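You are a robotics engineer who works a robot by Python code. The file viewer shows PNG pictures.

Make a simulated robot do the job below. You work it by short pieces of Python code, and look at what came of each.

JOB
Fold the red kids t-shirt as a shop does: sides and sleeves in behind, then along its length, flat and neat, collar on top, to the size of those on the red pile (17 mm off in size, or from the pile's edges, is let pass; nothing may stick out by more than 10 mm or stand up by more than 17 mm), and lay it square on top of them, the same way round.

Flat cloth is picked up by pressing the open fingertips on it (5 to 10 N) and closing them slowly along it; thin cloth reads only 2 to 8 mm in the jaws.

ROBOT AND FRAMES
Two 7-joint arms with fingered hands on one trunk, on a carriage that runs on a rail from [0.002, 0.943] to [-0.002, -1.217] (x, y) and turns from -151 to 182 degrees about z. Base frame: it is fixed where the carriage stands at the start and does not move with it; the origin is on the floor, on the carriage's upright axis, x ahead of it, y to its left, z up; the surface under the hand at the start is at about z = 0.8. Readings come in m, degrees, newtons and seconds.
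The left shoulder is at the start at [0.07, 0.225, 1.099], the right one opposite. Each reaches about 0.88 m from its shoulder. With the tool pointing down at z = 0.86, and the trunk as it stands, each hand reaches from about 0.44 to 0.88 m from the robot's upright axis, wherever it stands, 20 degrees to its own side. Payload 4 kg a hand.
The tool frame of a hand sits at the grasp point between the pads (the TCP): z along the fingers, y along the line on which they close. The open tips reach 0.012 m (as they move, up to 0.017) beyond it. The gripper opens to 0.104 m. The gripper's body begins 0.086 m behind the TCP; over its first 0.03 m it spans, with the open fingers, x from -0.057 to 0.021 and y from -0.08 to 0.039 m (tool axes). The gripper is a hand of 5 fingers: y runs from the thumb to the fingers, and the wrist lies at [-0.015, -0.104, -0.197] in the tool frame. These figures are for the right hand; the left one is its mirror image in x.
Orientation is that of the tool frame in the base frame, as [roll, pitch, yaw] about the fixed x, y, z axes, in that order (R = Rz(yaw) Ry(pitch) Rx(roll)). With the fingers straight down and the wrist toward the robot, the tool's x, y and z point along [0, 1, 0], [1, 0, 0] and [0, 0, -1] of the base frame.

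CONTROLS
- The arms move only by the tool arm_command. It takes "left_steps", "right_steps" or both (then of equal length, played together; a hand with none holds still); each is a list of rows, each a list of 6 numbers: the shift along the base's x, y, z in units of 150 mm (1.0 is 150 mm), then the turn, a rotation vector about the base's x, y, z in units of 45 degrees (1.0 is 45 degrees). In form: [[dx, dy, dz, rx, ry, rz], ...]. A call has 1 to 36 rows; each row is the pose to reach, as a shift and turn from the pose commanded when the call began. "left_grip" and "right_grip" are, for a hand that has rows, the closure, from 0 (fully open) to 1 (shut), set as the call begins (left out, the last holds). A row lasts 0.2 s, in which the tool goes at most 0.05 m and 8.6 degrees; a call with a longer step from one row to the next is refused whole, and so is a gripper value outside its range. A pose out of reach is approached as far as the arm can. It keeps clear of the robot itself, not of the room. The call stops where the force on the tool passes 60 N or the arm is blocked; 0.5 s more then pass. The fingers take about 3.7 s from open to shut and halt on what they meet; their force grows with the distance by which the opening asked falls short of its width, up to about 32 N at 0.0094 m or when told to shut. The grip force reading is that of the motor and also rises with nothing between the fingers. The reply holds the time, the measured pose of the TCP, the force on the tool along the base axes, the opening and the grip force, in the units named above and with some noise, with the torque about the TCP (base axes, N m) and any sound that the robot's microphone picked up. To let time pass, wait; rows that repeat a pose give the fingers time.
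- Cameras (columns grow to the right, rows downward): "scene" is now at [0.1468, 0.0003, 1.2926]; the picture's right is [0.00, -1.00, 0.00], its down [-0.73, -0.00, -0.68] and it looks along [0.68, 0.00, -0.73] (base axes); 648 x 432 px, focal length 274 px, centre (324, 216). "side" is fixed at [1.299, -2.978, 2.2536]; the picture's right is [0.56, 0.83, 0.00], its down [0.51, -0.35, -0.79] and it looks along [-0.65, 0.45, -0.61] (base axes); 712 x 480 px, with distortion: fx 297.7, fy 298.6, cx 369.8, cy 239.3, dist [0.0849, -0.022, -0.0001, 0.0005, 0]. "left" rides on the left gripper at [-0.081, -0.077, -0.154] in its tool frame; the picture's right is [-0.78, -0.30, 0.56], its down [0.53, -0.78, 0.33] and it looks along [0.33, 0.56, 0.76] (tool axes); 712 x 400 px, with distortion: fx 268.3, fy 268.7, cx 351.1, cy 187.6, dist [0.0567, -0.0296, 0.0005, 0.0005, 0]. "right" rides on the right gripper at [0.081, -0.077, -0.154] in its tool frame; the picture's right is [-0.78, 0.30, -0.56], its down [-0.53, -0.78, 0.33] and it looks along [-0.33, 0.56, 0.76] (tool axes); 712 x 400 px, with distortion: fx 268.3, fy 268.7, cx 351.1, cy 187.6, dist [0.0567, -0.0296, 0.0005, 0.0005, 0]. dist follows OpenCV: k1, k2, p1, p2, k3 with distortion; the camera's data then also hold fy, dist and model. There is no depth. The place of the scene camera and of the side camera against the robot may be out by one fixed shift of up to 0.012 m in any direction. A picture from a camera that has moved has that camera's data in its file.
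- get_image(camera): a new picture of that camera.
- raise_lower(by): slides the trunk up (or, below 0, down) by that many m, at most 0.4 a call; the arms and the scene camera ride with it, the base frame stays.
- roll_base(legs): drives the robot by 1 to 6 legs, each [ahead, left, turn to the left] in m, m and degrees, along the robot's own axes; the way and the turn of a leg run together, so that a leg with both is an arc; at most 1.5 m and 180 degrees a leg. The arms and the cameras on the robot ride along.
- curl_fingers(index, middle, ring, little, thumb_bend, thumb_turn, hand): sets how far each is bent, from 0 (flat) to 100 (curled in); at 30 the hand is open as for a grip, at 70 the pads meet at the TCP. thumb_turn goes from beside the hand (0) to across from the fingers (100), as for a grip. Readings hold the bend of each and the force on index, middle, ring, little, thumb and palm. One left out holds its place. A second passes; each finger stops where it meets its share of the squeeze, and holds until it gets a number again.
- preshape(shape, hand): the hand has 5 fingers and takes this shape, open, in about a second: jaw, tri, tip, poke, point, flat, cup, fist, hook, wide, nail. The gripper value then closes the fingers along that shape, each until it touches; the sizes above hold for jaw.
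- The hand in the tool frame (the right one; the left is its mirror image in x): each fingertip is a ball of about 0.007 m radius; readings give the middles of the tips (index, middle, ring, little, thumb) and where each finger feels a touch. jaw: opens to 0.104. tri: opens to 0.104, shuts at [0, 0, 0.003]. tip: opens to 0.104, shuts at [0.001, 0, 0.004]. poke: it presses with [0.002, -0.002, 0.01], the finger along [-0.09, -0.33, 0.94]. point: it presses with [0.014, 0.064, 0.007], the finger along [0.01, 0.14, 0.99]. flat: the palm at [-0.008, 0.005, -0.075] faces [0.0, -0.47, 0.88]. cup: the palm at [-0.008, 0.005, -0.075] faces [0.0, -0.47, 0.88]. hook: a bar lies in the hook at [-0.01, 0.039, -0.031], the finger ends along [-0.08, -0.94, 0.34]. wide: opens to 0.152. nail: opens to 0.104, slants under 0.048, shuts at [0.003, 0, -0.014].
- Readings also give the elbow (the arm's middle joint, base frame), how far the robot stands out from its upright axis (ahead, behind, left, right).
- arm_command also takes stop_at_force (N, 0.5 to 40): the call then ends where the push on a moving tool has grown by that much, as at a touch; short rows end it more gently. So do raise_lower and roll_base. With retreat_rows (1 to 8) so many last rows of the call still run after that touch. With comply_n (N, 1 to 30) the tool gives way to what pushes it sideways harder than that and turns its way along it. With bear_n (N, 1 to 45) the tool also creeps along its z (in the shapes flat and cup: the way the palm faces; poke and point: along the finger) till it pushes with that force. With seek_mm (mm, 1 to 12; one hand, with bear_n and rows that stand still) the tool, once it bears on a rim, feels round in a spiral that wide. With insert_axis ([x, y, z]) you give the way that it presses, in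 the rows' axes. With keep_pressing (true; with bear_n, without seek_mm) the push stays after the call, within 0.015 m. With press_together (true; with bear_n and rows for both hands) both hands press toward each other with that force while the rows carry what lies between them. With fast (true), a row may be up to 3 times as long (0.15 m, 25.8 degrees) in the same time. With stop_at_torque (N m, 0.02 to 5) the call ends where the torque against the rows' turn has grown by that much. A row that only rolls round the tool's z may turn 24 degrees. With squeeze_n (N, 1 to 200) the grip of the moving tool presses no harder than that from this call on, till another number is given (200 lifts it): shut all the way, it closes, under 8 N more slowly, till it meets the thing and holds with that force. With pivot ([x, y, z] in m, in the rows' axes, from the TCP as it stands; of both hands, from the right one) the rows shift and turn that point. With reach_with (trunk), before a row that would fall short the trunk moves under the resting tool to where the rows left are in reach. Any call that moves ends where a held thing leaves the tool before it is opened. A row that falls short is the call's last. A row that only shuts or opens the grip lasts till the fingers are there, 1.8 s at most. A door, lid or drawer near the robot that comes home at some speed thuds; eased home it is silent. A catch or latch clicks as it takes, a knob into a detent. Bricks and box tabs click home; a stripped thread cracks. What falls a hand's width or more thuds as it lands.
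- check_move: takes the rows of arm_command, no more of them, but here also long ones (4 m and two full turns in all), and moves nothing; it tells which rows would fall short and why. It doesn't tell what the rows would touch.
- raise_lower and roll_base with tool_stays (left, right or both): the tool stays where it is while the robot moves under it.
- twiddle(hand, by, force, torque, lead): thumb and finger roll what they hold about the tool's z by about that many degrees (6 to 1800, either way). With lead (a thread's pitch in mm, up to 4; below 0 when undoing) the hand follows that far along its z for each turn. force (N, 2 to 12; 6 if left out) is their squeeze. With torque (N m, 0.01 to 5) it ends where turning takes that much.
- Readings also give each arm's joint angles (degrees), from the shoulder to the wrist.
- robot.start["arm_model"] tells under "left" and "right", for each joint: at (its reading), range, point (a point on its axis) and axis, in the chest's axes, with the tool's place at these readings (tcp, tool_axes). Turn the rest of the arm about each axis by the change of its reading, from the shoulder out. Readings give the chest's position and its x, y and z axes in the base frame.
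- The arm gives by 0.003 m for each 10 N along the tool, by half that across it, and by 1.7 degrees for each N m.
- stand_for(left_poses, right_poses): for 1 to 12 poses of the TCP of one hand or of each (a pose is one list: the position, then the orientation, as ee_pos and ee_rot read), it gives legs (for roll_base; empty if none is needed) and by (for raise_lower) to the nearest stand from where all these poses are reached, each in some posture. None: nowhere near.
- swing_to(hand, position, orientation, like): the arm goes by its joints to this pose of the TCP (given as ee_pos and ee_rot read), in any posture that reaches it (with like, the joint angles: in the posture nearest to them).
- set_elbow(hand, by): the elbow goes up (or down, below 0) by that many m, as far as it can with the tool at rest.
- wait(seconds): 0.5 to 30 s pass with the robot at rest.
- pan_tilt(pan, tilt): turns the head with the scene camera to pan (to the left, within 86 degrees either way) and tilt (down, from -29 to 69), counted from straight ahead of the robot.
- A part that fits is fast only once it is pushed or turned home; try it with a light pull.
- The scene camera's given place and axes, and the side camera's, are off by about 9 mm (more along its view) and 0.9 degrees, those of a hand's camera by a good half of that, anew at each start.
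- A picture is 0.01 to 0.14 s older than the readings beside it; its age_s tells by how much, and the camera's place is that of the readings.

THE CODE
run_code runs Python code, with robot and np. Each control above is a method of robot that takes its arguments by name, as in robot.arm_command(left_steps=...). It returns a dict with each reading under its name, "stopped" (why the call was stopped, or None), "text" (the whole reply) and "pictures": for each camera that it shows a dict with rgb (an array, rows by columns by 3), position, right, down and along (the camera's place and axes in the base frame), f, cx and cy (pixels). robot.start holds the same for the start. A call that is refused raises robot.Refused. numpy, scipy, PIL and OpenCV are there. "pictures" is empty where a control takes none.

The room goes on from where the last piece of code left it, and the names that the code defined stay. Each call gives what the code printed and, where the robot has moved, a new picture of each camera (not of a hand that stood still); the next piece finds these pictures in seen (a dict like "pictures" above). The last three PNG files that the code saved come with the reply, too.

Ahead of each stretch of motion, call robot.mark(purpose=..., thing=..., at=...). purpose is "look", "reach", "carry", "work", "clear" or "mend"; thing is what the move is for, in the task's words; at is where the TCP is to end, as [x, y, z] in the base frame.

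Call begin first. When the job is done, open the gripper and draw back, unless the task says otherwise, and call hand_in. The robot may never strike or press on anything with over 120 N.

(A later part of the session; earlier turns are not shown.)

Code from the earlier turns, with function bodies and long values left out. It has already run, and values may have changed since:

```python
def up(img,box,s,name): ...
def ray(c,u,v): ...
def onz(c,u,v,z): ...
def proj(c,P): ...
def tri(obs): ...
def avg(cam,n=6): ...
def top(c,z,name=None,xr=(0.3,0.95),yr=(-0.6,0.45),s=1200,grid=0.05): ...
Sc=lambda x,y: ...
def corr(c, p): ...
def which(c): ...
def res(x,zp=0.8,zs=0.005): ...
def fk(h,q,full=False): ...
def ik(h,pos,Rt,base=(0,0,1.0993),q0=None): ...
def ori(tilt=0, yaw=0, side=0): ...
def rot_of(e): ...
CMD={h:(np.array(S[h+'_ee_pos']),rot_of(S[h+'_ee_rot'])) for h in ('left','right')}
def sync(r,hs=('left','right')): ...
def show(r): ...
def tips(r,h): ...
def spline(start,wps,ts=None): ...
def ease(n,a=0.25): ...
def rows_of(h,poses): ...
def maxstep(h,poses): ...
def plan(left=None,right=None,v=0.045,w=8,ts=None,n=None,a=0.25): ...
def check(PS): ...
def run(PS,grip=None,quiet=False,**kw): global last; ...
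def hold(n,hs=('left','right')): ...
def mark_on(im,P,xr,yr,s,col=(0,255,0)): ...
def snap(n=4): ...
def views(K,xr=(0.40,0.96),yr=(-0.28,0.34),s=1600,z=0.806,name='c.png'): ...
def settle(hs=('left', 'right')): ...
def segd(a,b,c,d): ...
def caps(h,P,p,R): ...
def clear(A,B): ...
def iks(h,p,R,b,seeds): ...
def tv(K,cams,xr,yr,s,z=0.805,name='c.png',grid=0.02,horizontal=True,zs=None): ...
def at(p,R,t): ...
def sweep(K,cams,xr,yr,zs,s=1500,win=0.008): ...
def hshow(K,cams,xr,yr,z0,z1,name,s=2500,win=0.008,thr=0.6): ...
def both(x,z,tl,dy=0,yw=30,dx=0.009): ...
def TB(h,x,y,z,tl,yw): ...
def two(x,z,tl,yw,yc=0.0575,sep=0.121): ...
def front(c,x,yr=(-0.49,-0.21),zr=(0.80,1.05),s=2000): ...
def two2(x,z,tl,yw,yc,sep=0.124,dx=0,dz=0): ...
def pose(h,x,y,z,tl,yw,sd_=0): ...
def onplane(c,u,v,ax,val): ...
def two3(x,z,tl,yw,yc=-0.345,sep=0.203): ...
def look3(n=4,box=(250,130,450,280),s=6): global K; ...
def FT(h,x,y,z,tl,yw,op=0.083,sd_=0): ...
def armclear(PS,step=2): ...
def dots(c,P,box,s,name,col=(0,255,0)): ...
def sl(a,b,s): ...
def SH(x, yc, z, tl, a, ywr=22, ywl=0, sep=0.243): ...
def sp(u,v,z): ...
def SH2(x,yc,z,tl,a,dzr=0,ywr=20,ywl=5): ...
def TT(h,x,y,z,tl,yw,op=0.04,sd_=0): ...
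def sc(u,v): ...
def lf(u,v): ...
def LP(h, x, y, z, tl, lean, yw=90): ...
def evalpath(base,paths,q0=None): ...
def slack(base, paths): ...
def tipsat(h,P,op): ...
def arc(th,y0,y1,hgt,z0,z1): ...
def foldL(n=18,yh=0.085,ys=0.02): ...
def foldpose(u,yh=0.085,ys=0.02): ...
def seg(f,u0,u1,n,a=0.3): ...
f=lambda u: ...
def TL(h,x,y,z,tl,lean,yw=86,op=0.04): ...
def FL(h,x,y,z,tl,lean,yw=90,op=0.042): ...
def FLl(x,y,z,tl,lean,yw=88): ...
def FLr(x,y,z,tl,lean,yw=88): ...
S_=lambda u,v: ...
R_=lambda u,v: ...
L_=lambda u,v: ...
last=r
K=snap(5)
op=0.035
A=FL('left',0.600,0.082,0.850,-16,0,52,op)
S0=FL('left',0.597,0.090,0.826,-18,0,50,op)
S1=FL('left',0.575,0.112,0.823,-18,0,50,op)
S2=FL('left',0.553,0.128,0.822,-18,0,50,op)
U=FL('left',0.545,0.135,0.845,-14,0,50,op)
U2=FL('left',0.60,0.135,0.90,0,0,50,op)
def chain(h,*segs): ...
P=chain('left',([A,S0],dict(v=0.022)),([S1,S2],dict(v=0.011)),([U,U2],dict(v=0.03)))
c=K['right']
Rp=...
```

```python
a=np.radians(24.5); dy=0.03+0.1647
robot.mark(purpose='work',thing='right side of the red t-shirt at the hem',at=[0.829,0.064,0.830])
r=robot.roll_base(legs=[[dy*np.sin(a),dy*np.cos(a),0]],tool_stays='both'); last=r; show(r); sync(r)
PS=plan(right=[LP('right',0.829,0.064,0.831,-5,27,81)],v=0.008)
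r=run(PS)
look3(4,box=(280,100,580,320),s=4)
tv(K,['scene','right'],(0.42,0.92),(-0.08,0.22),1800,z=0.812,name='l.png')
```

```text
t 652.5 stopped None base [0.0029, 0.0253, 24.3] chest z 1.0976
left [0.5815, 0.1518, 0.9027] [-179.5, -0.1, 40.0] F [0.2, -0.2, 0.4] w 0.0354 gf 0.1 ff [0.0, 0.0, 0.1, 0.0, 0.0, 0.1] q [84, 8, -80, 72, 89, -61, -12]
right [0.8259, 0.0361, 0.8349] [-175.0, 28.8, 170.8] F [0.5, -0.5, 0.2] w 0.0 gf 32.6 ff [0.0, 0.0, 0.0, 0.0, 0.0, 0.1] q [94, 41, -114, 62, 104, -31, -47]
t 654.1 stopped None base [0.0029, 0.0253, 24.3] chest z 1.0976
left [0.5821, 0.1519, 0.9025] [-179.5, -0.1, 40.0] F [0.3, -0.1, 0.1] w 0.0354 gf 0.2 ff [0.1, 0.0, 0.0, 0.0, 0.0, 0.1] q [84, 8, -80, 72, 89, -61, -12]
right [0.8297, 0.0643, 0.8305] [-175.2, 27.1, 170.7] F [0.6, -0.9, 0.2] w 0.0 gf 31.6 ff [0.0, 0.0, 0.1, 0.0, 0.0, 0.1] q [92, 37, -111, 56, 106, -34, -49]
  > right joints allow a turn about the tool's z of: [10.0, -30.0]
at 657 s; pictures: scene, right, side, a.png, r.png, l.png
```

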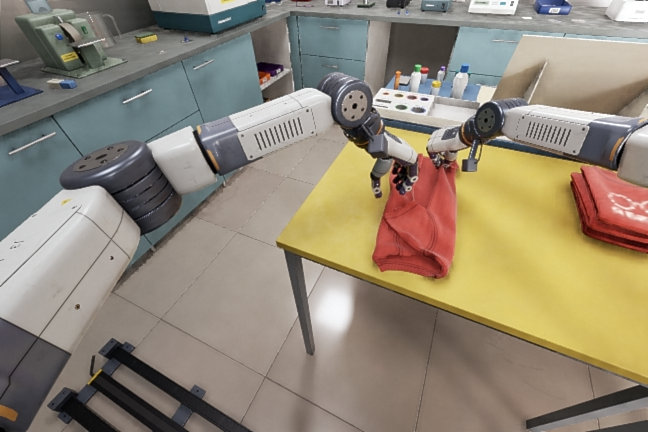

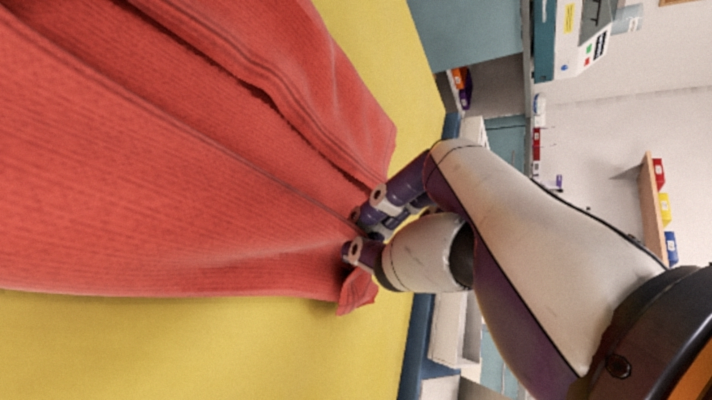

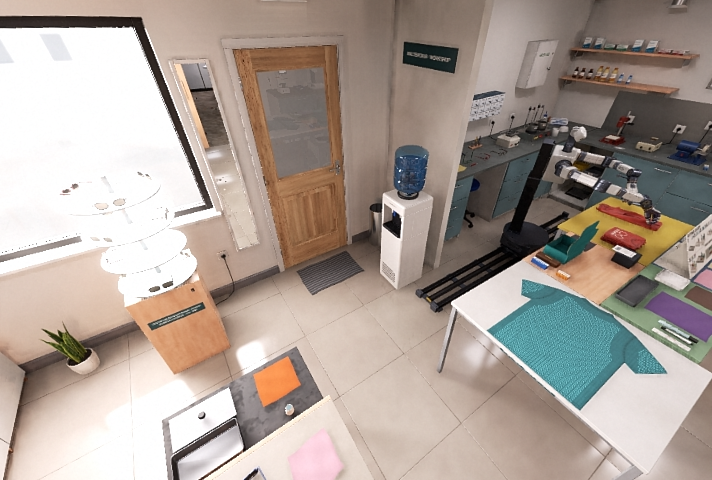

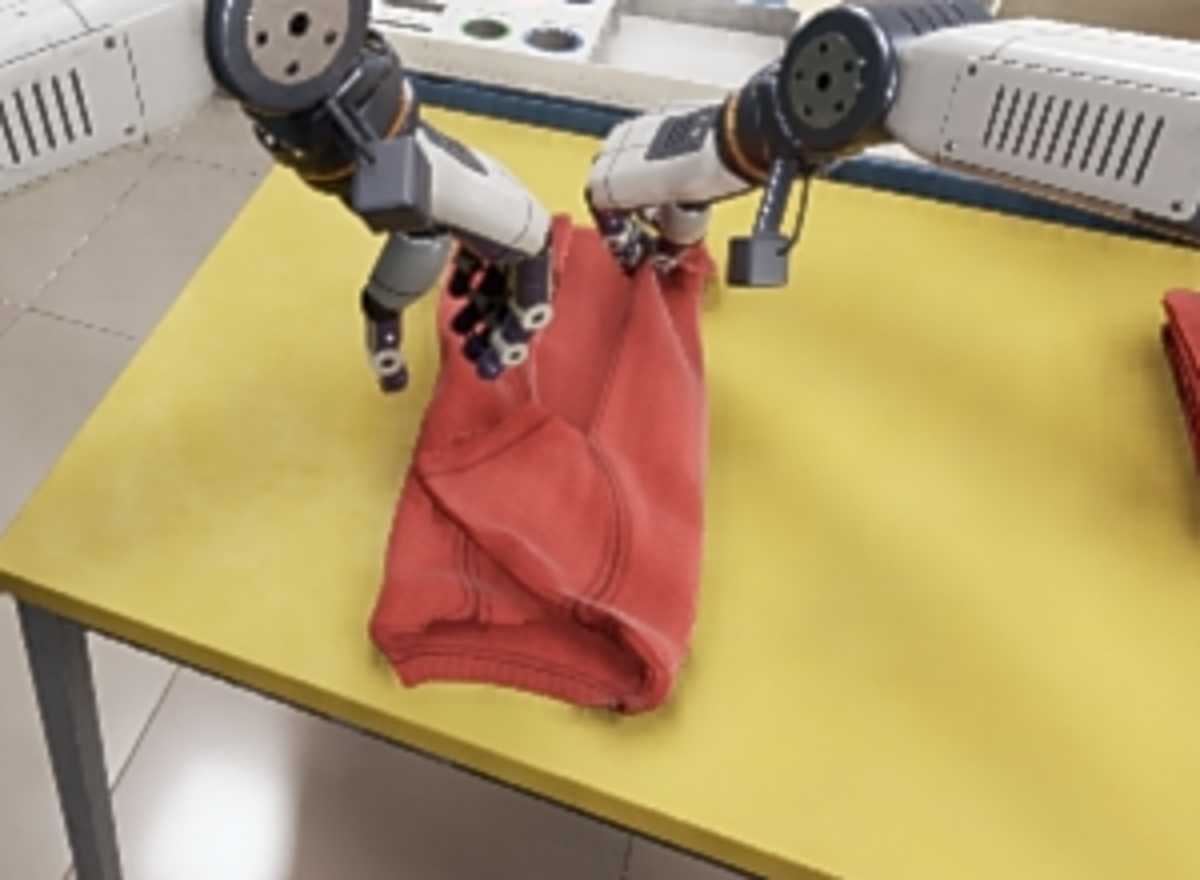

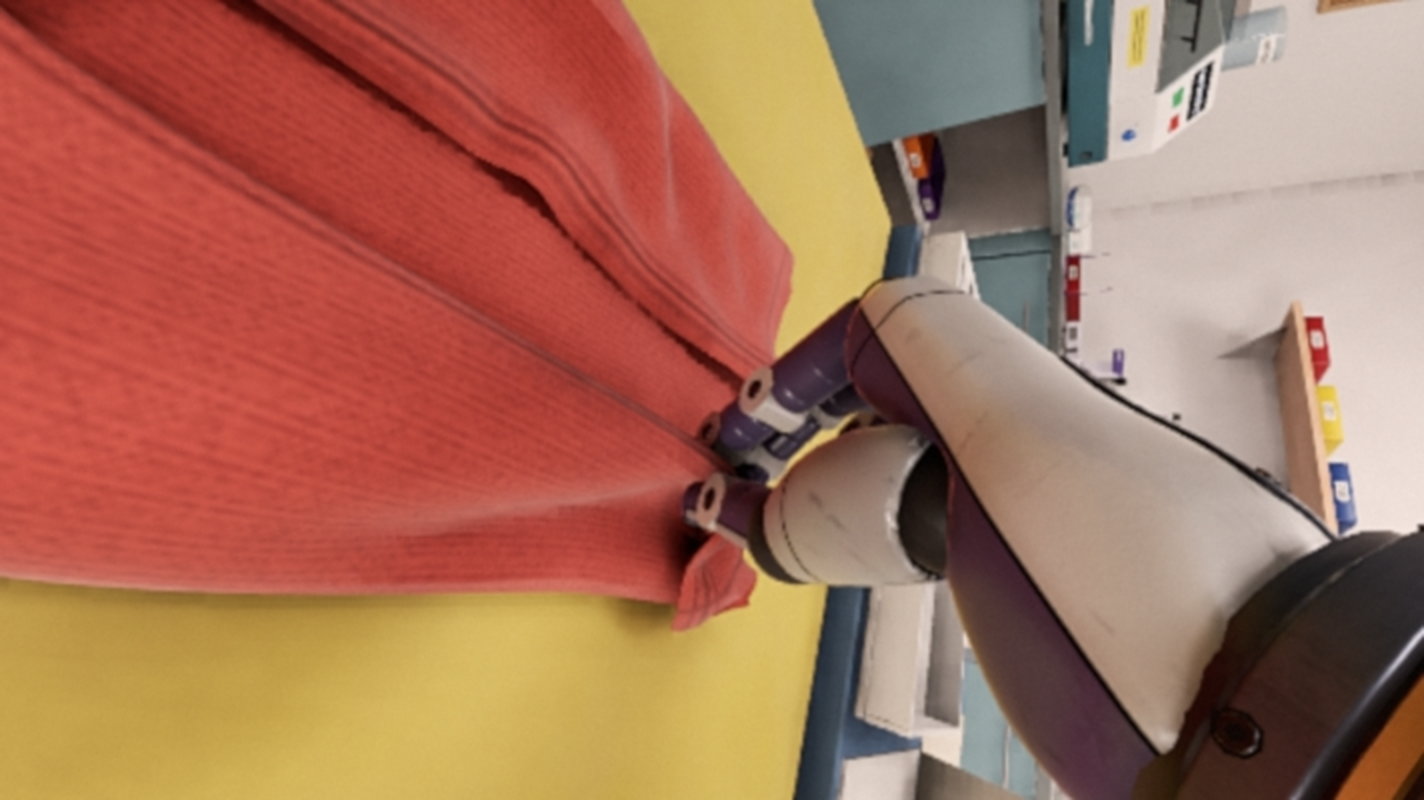

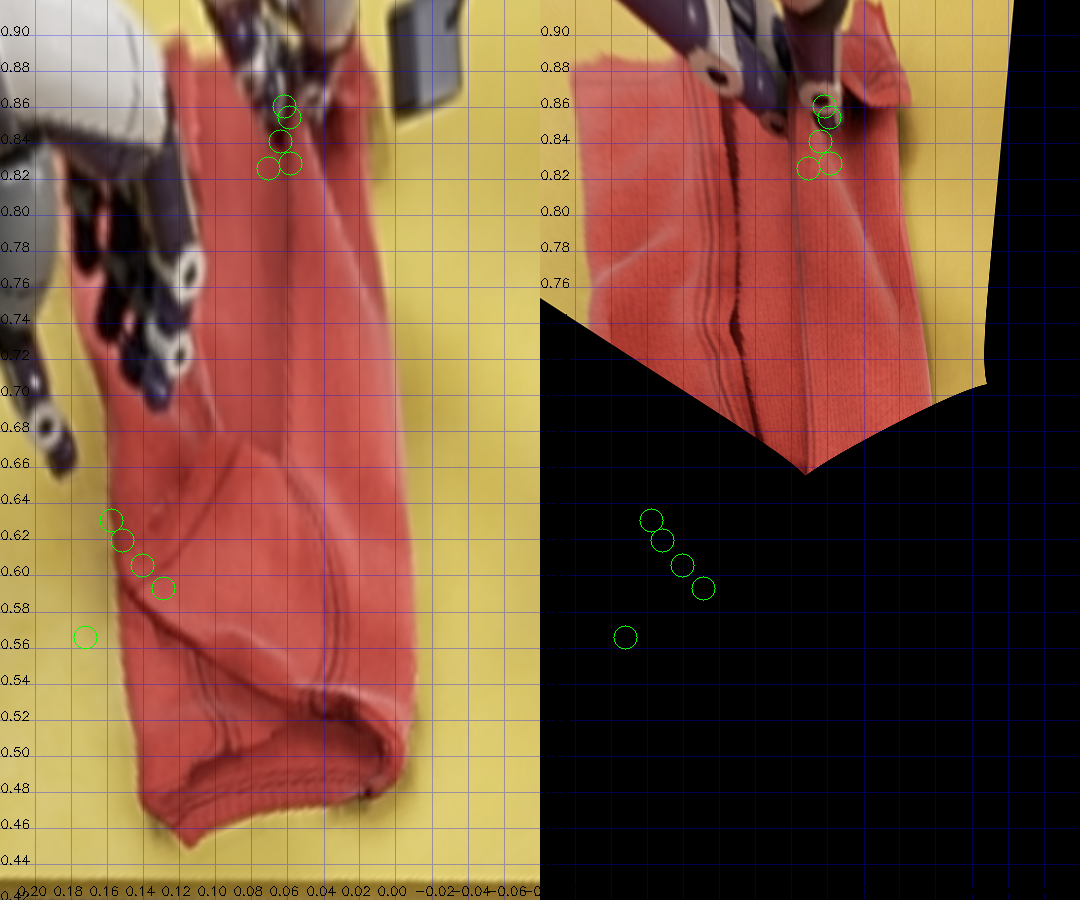

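```python
op=0.045
T0=TL('right',0.826,0.034,0.828,10,27,74,op)
print(np.round(T0[0],3),np.round(tipsat('right',T0,op),3).tolist())
PS=plan(right=[T0],n=8,a=0.15)
for i,P in enumerate(PS['right']):
    o=min(op,0.028*0.2*(i+1)); print(i,round(o,3),np.round(tipsat('right',P,o)[[0,2,3]],3).tolist())
r=run(PS,grip=1-op/0.104)
look3(4,box=(380,110,520,230),s=8)
tv(K,['scene','right'],(0.66,0.94),(-0.06,0.22),2600,z=0.815,name='l.png')
```

```text
[0.831 0.063 0.835] [[0.833, 0.095, 0.834], [0.848, 0.09, 0.842], [0.86, 0.086, 0.853], [0.826, 0.034, 0.828]]
0 0.006 [[0.828, 0.075, 0.824], [0.856, 0.07, 0.843], [0.828, 0.053, 0.829]]
1 0.011 [[0.829, 0.078, 0.825], [0.856, 0.073, 0.844], [0.828, 0.05, 0.83]]
2 0.017 [[0.829, 0.081, 0.826], [0.857, 0.075, 0.845], [0.828, 0.047, 0.83]]
3 0.022 [[0.83, 0.083, 0.828], [0.858, 0.077, 0.847], [0.827, 0.045, 0.83]]
4 0.028 [[0.831, 0.086, 0.829], [0.859, 0.079, 0.848], [0.827, 0.042, 0.83]]
5 0.034 [[0.832, 0.089, 0.831], [0.859, 0.081, 0.85], [0.827, 0.039, 0.829]]
6 0.039 [[0.833, 0.092, 0.833], [0.86, 0.084, 0.852], [0.826, 0.037, 0.829]]
7 0.045 [[0.833, 0.094, 0.834], [0.86, 0.086, 0.853], [0.826, 0.034, 0.828]]
t 662.7 stopped None base [0.0029, 0.0253, 24.3] chest z 1.0976
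left [0.5821, 0.1518, 0.9025] [-179.5, 0.0, 40.0] F [0.3, -0.2, 0.1] w 0.0354 gf 0.0 ff [0.1, 0.0, 0.0, 0.0, 0.1, 0.0] q [84, 8, -80, 72, 89, -61, -12]
right [0.8313, 0.0627, 0.8343] [170.1, 27.2, 163.9] F [0.8, -0.3, 0.2] w 0.0456 gf 0.0 ff [0.1, 0.0, 0.0, 0.0, 0.1, 0.0] q [86, 44, -102, 61, 112, -24, -57]
  > right joints allow a turn about the tool's z of: [0.0, -50.0]
at 663 s; pictures: scene, right, side, a.png, r.png, l.png
```

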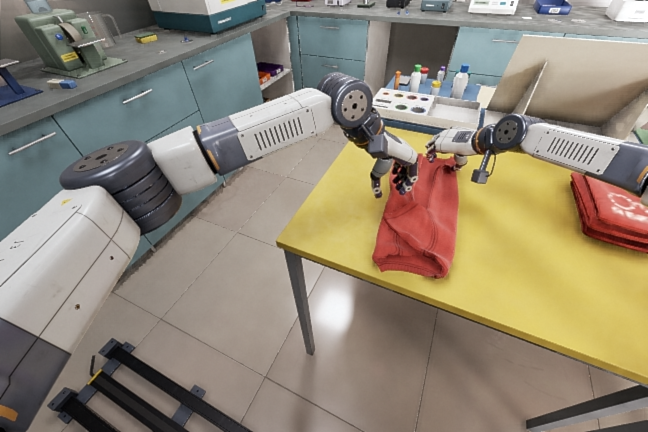

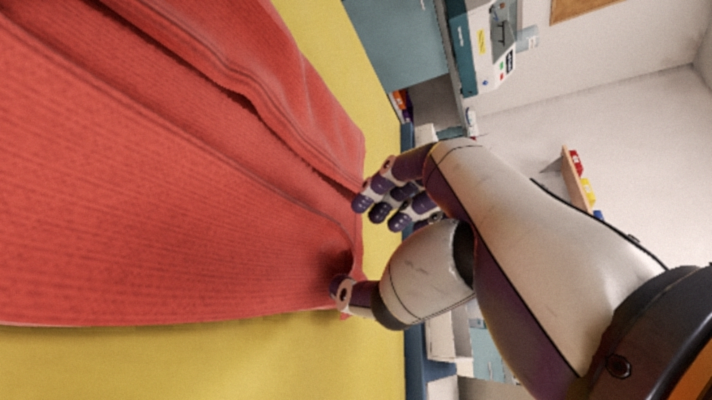

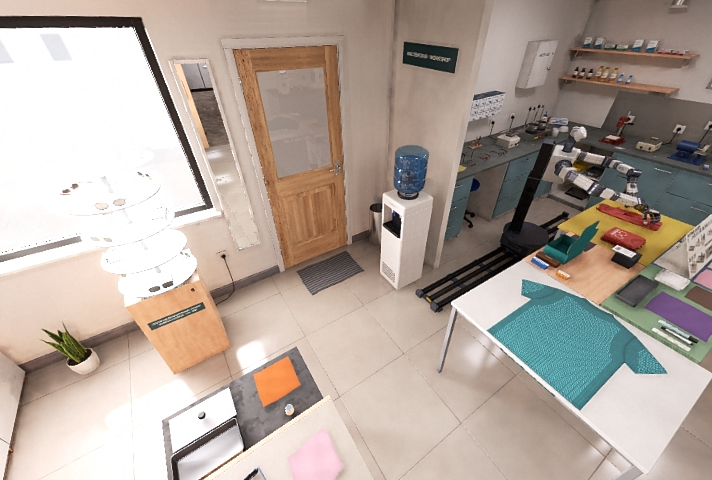

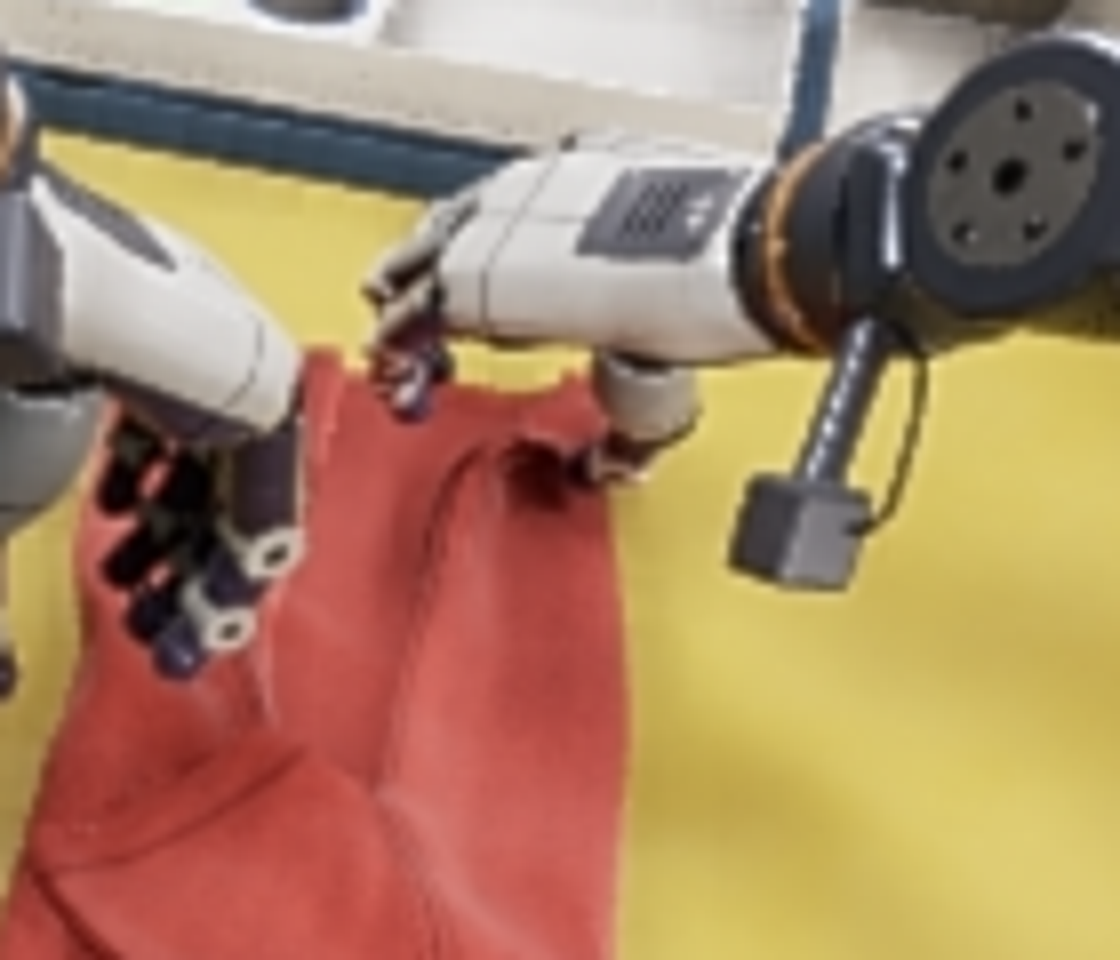

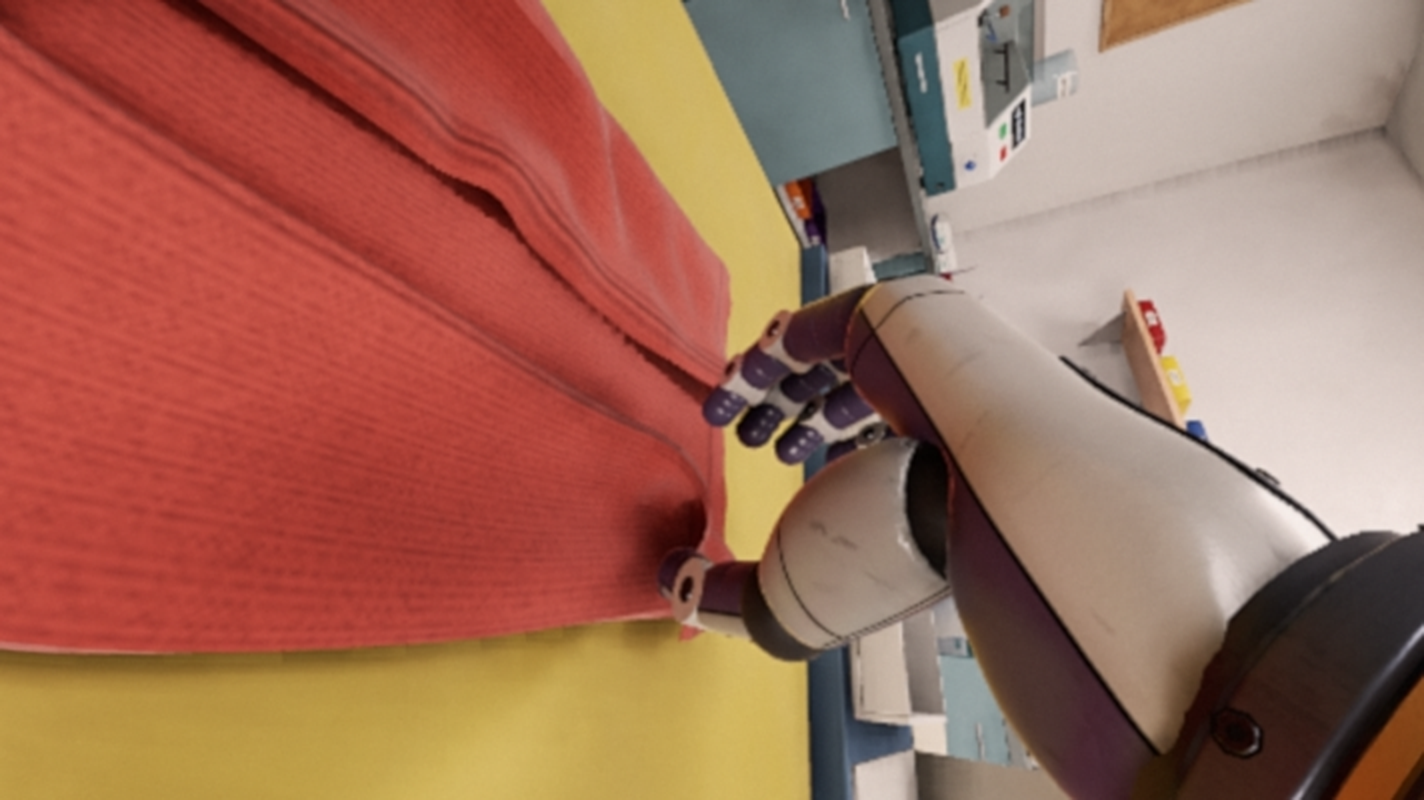

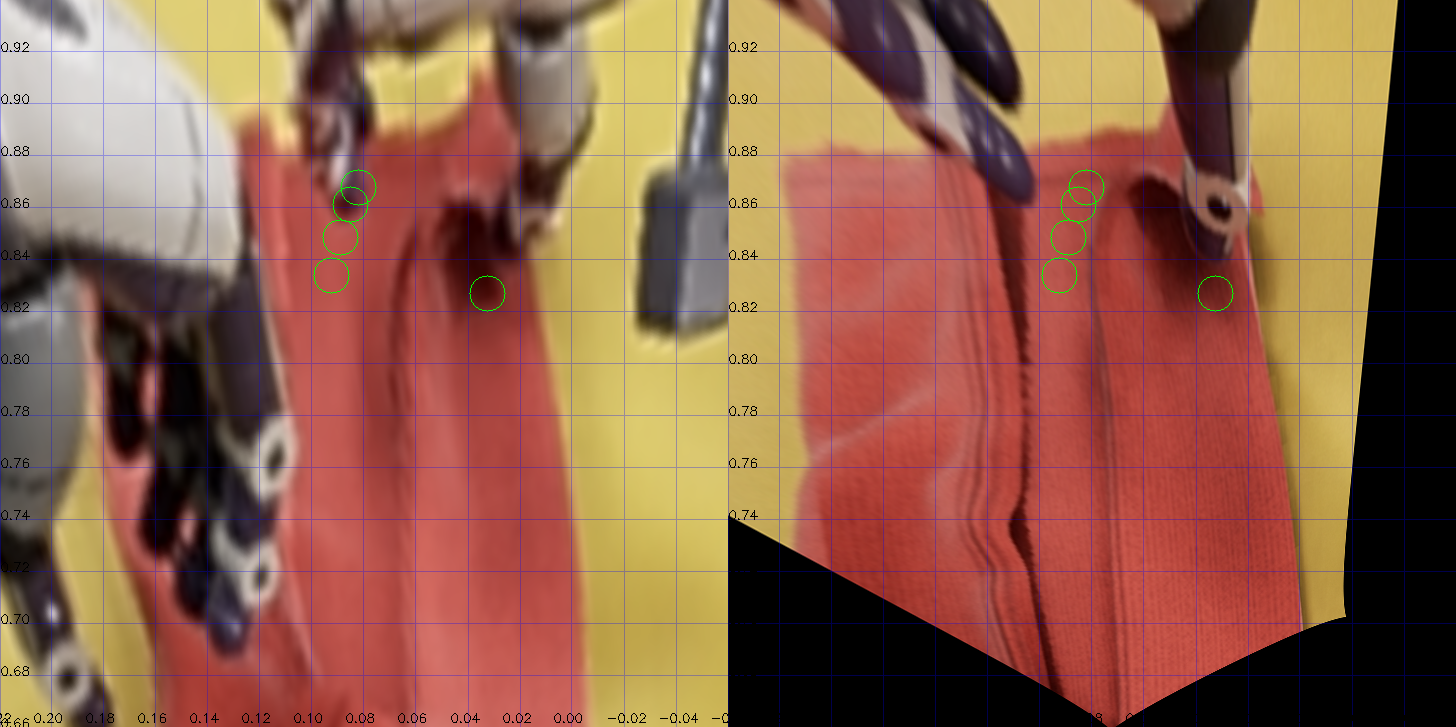

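```python
op=0.045
T1=TL('right',0.840,0.035,0.8215,15,28,72,op)
T2=TL('right',0.862,0.048,0.8210,17,29,70,op)
T3=TL('right',0.877,0.072,0.8220,17,31,70,op)
T4=TL('right',0.882,0.096,0.8240,17,32,70,op)
U=TL('right',0.868,0.094,0.850,14,30,70,op)
U2=TL('right',0.80,0.03,0.895,5,18,65,op)
for P in (T1,T2,T3,T4): print(np.round(tipsat('right',P,op),3).tolist())
P=chain('right',([T1,T2,T3,T4],dict(v=0.010)),([U,U2],dict(v=0.03)))
check(P); print(armclear(P))
```

```text
[[0.847, 0.095, 0.832], [0.861, 0.09, 0.84], [0.873, 0.085, 0.851], [0.84, 0.035, 0.822]]
[[0.869, 0.108, 0.833], [0.883, 0.103, 0.841], [0.895, 0.097, 0.853], [0.862, 0.048, 0.821]]
[[0.884, 0.132, 0.833], [0.898, 0.127, 0.842], [0.909, 0.121, 0.854], [0.877, 0.072, 0.822]]
[[0.889, 0.156, 0.835], [0.902, 0.151, 0.844], [0.914, 0.146, 0.856], [0.882, 0.096, 0.824]]
22 rows: every row is in reach
right fingertips at the last pose, as now bent (base frame): [[0.819, 0.086, 0.897], [0.834, 0.08, 0.902], [0.848, 0.074, 0.911], [0.857, 0.071, 0.927], [0.8, 0.029, 0.894]]
[np.float64(0.101), np.float64(0.106), np.float64(0.112), np.float64(0.11), np.float64(0.106), np.float64(0.099), np.float64(0.091), np.float64(0.087), np.float64(0.072), np.float64(0.061), np.float64(0.076), np.float64(0.082)]
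at 663 s; pictures: scene, side
```

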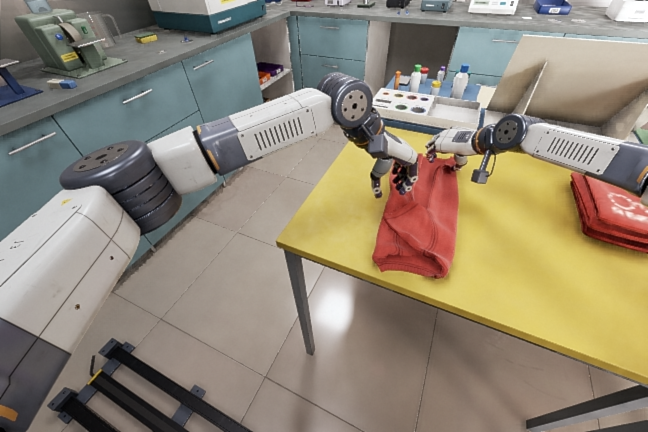

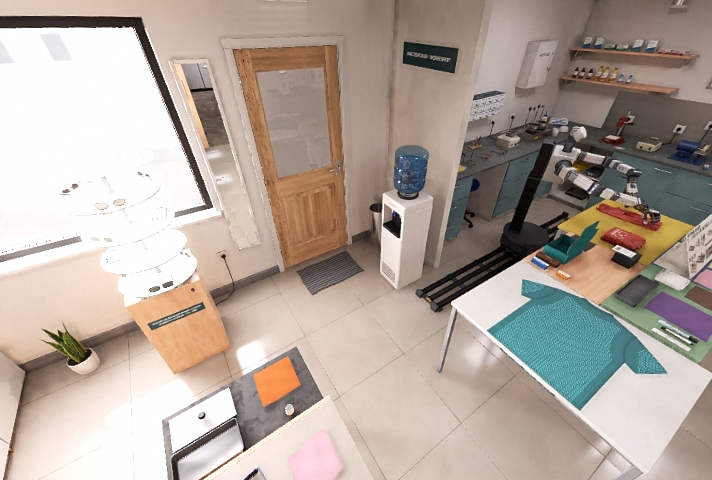

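```python
P=chain('right',([T1,T2,T3,T4],dict(v=0.010)))
robot.mark(purpose='work',thing='hem corner of the red t-shirt: turn the dog-ear flat',at=list(T4[0]))
r=run(P)
look3(4,box=(380,110,520,230),s=8)
tv(K,['scene','right'],(0.66,0.94),(-0.06,0.22),2600,z=0.815,name='l.png')
```

```text
t 666.3 stopped None base [0.0029, 0.0253, 24.3] chest z 1.0974
left [0.582, 0.1517, 0.9026] [-179.5, -0.1, 40.0] F [0.3, -0.3, 0.0] w 0.0354 gf 0.0 ff [0.1, 0.0, 0.1, 0.0, 0.1, 0.0] q [84, 8, -80, 72, 89, -61, -12]
right [0.8861, 0.1252, 0.8333] [162.9, 31.8, 160.0] F [1.0, -0.5, 0.1] w 0.0456 gf 0.1 ff [0.0, 0.1, 0.0, 0.1, 0.0, 0.0] q [78, 28, -88, 37, 122, -24, -78]
  > right joints allow a turn about the tool's z of: [10.0, -10.0]
at 666 s; pictures: scene, right, side, a.png, r.png, l.png
```

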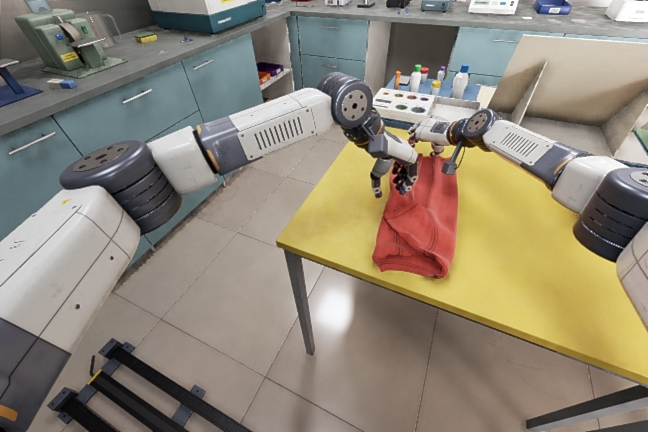

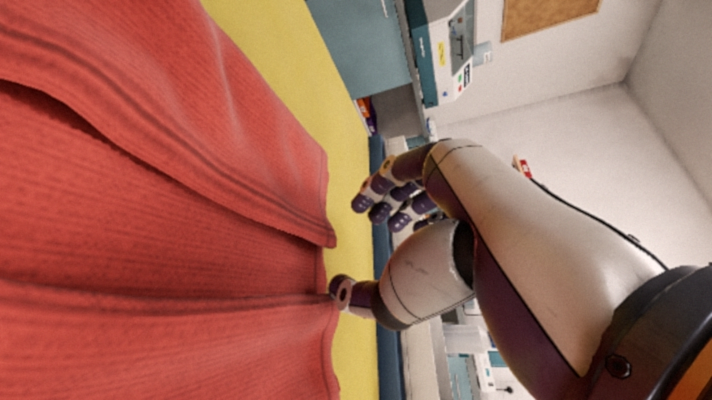

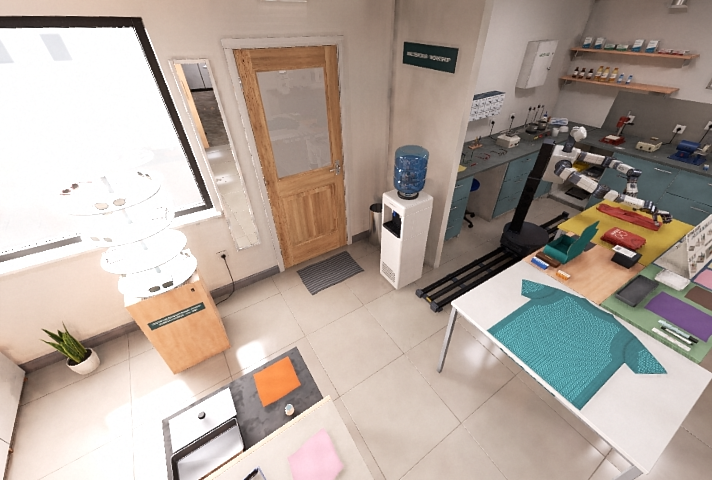

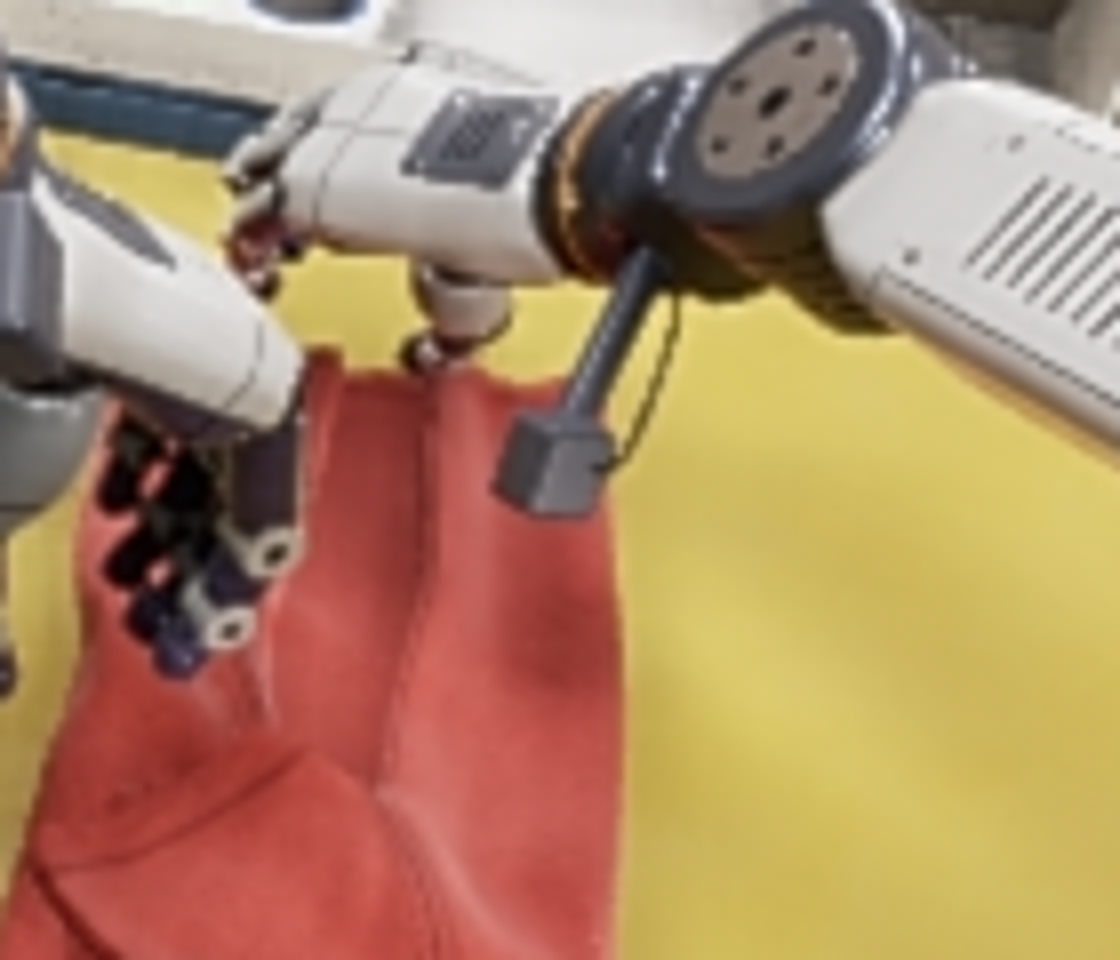

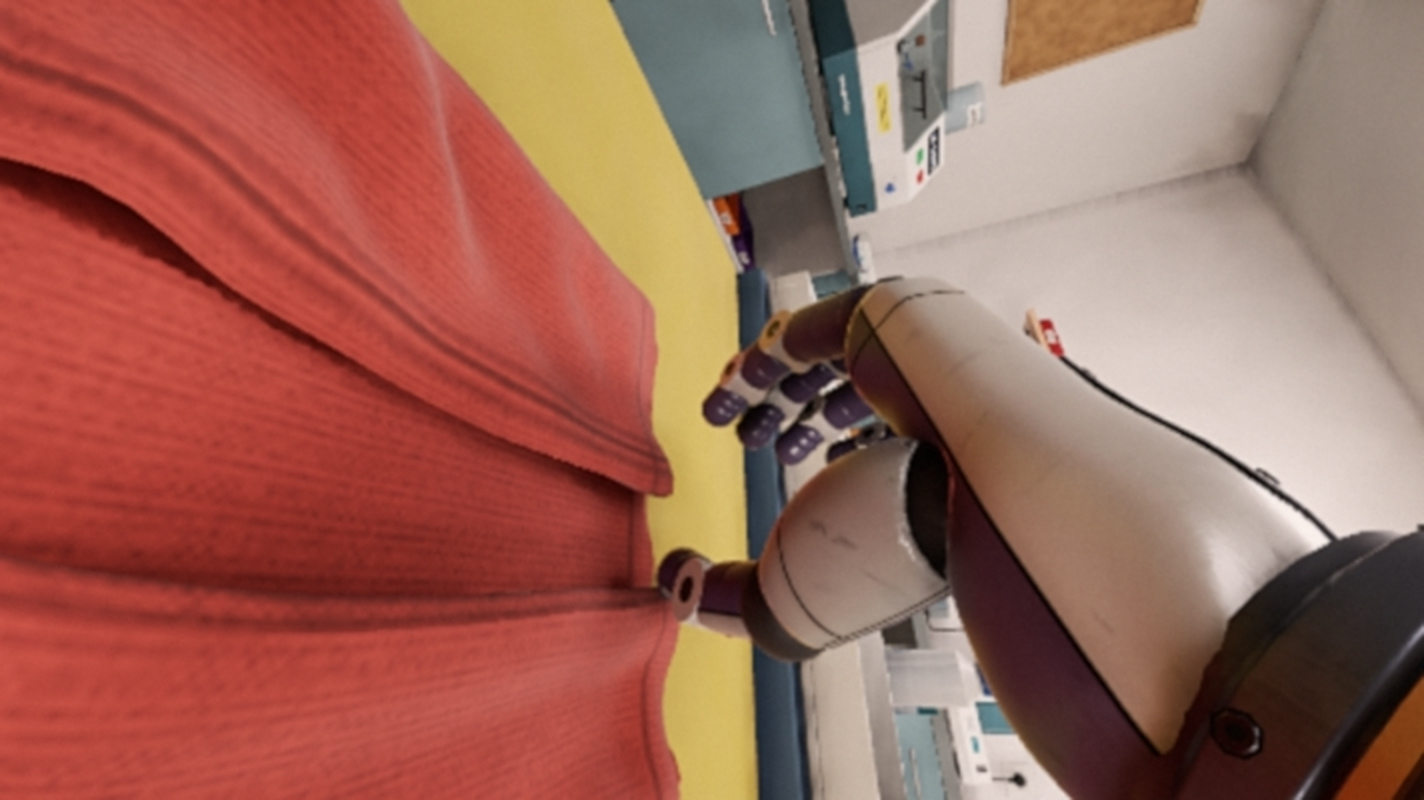

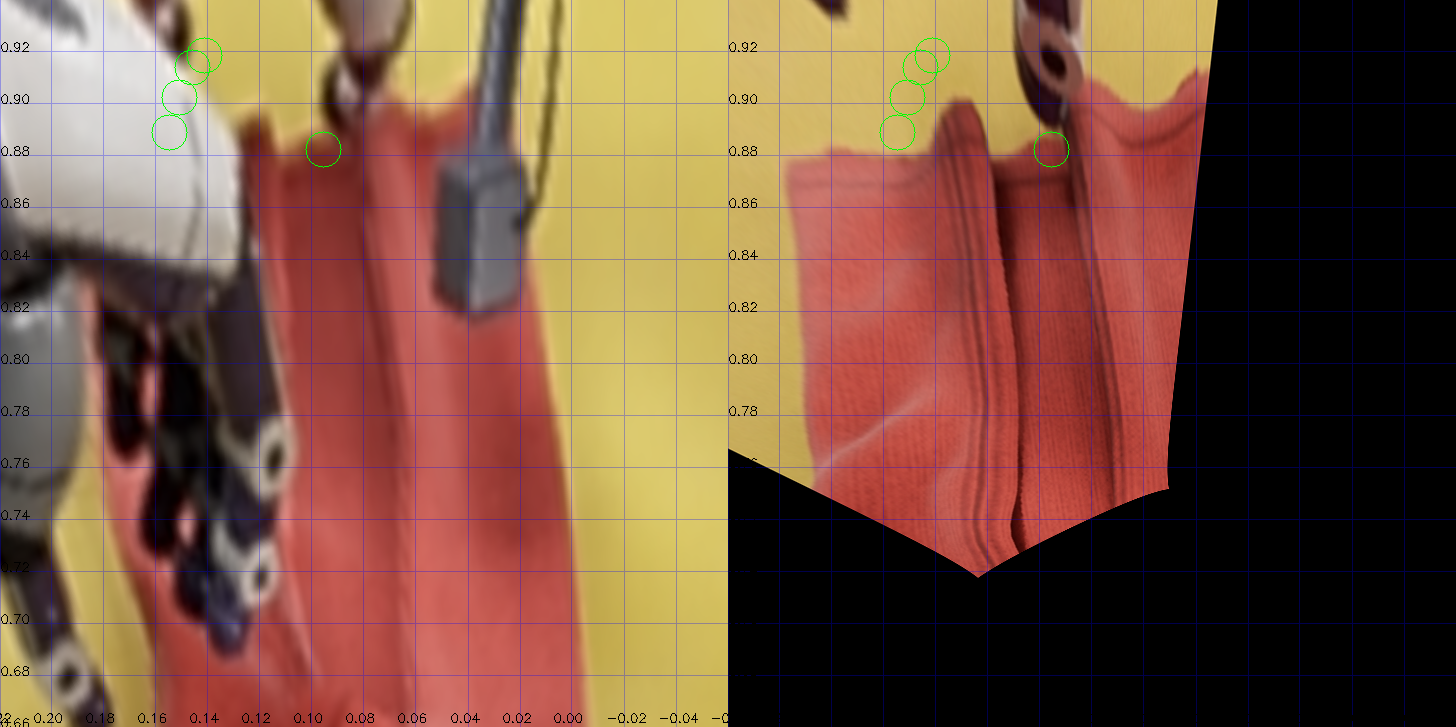

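```python
op=0.045
U=TL('right',0.878,0.094,0.850,15,31,70,op)
U2=TL('right',0.78,0.01,0.895,6,16,58,op)
U3=pose('right',0.60,-0.045,0.905,2,36)
PR=chain('right',([U,U2,U3],dict(v=0.04)))
n=len(PR['right'])
PL=plan(left=[pose('left',0.555,0.19,0.905,2,34)],n=n)
P={**PR,**PL}
check(P); print(armclear(P))
robot.mark(purpose='reach',thing='shoulders of the red t-shirt, for the length fold',at=[0.60,-0.045,0.905])
r=run(P,grip=0.62)
r=robot.roll_base(legs=[[0,0,-20.3]],tool_stays='both'); last=r; show(r); sync(r)
look3(5,box=(230,110,430,290),s=6)
tv(K,['scene','left','right'],(0.42,0.92),(-0.06,0.24),1800,z=0.812,name='l.png')
```

```text
14 rows: every row is in reach
left fingertips at the last pose, as now bent (base frame): [[0.573, 0.171, 0.902], [0.582, 0.185, 0.901], [0.592, 0.199, 0.906], [0.601, 0.21, 0.919], [0.534, 0.204, 0.901]]
right fingertips at the last pose, as now bent (base frame): [[0.621, -0.023, 0.902], [0.631, -0.037, 0.902], [0.641, -0.05, 0.906], [0.651, -0.061, 0.918], [0.576, -0.064, 0.9]]
[np.float64(0.086), np.float64(0.083), np.float64(0.093), np.float64(0.111), np.float64(0.133), np.float64(0.155), np.float64(0.152), np.float64(0.152)]
t 669.5 stopped None base [0.0029, 0.0253, 24.3] chest z 1.0973
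left [0.5556, 0.1899, 0.9043] [178.1, -0.2, 55.9] F [0.2, -0.1, 0.2] w 0.039 gf 0.1 ff [0.1, 0.1, 0.1, 0.1, 0.0, 0.1] q [84, 18, -82, 88, 76, -58, 13]
right [0.6002, -0.0458, 0.9046] [178.1, -0.1, 125.9] F [1.1, -0.5, 0.0] w 0.0378 gf 0.0 ff [0.0, 0.0, 0.0, 0.0, 0.0, 0.0] q [120, 76, -123, 120, 69, -51, 41]
  > left joints allow a turn about the tool's z of: [100.0, -150.0]
  > right joints allow a turn about the tool's z of: [150.0, -200.0]
t 673.3 stopped None base [0.0028, 0.0258, 4.0] chest z 1.0983
left [0.5562, 0.1879, 0.905] [178.1, -0.2, 55.6] F [0.1, -0.4, 0.1] w 0.039 gf 0.1 ff [0.0, 0.1, 0.0, 0.0, 0.0, 0.1] q [83, 48, -80, 108, 71, -59, 25]
right [0.6001, -0.047, 0.9044] [177.8, 0.1, 125.7] F [0.7, -1.0, 0.1] w 0.0378 gf 0.1 ff [0.0, 0.1, 0.1, 0.1, 0.0, 0.0] q [110, 41, -117, 104, 77, -40, 40]
at 673 s; pictures: scene, right, left, side, a.png, r.png, l.png
```

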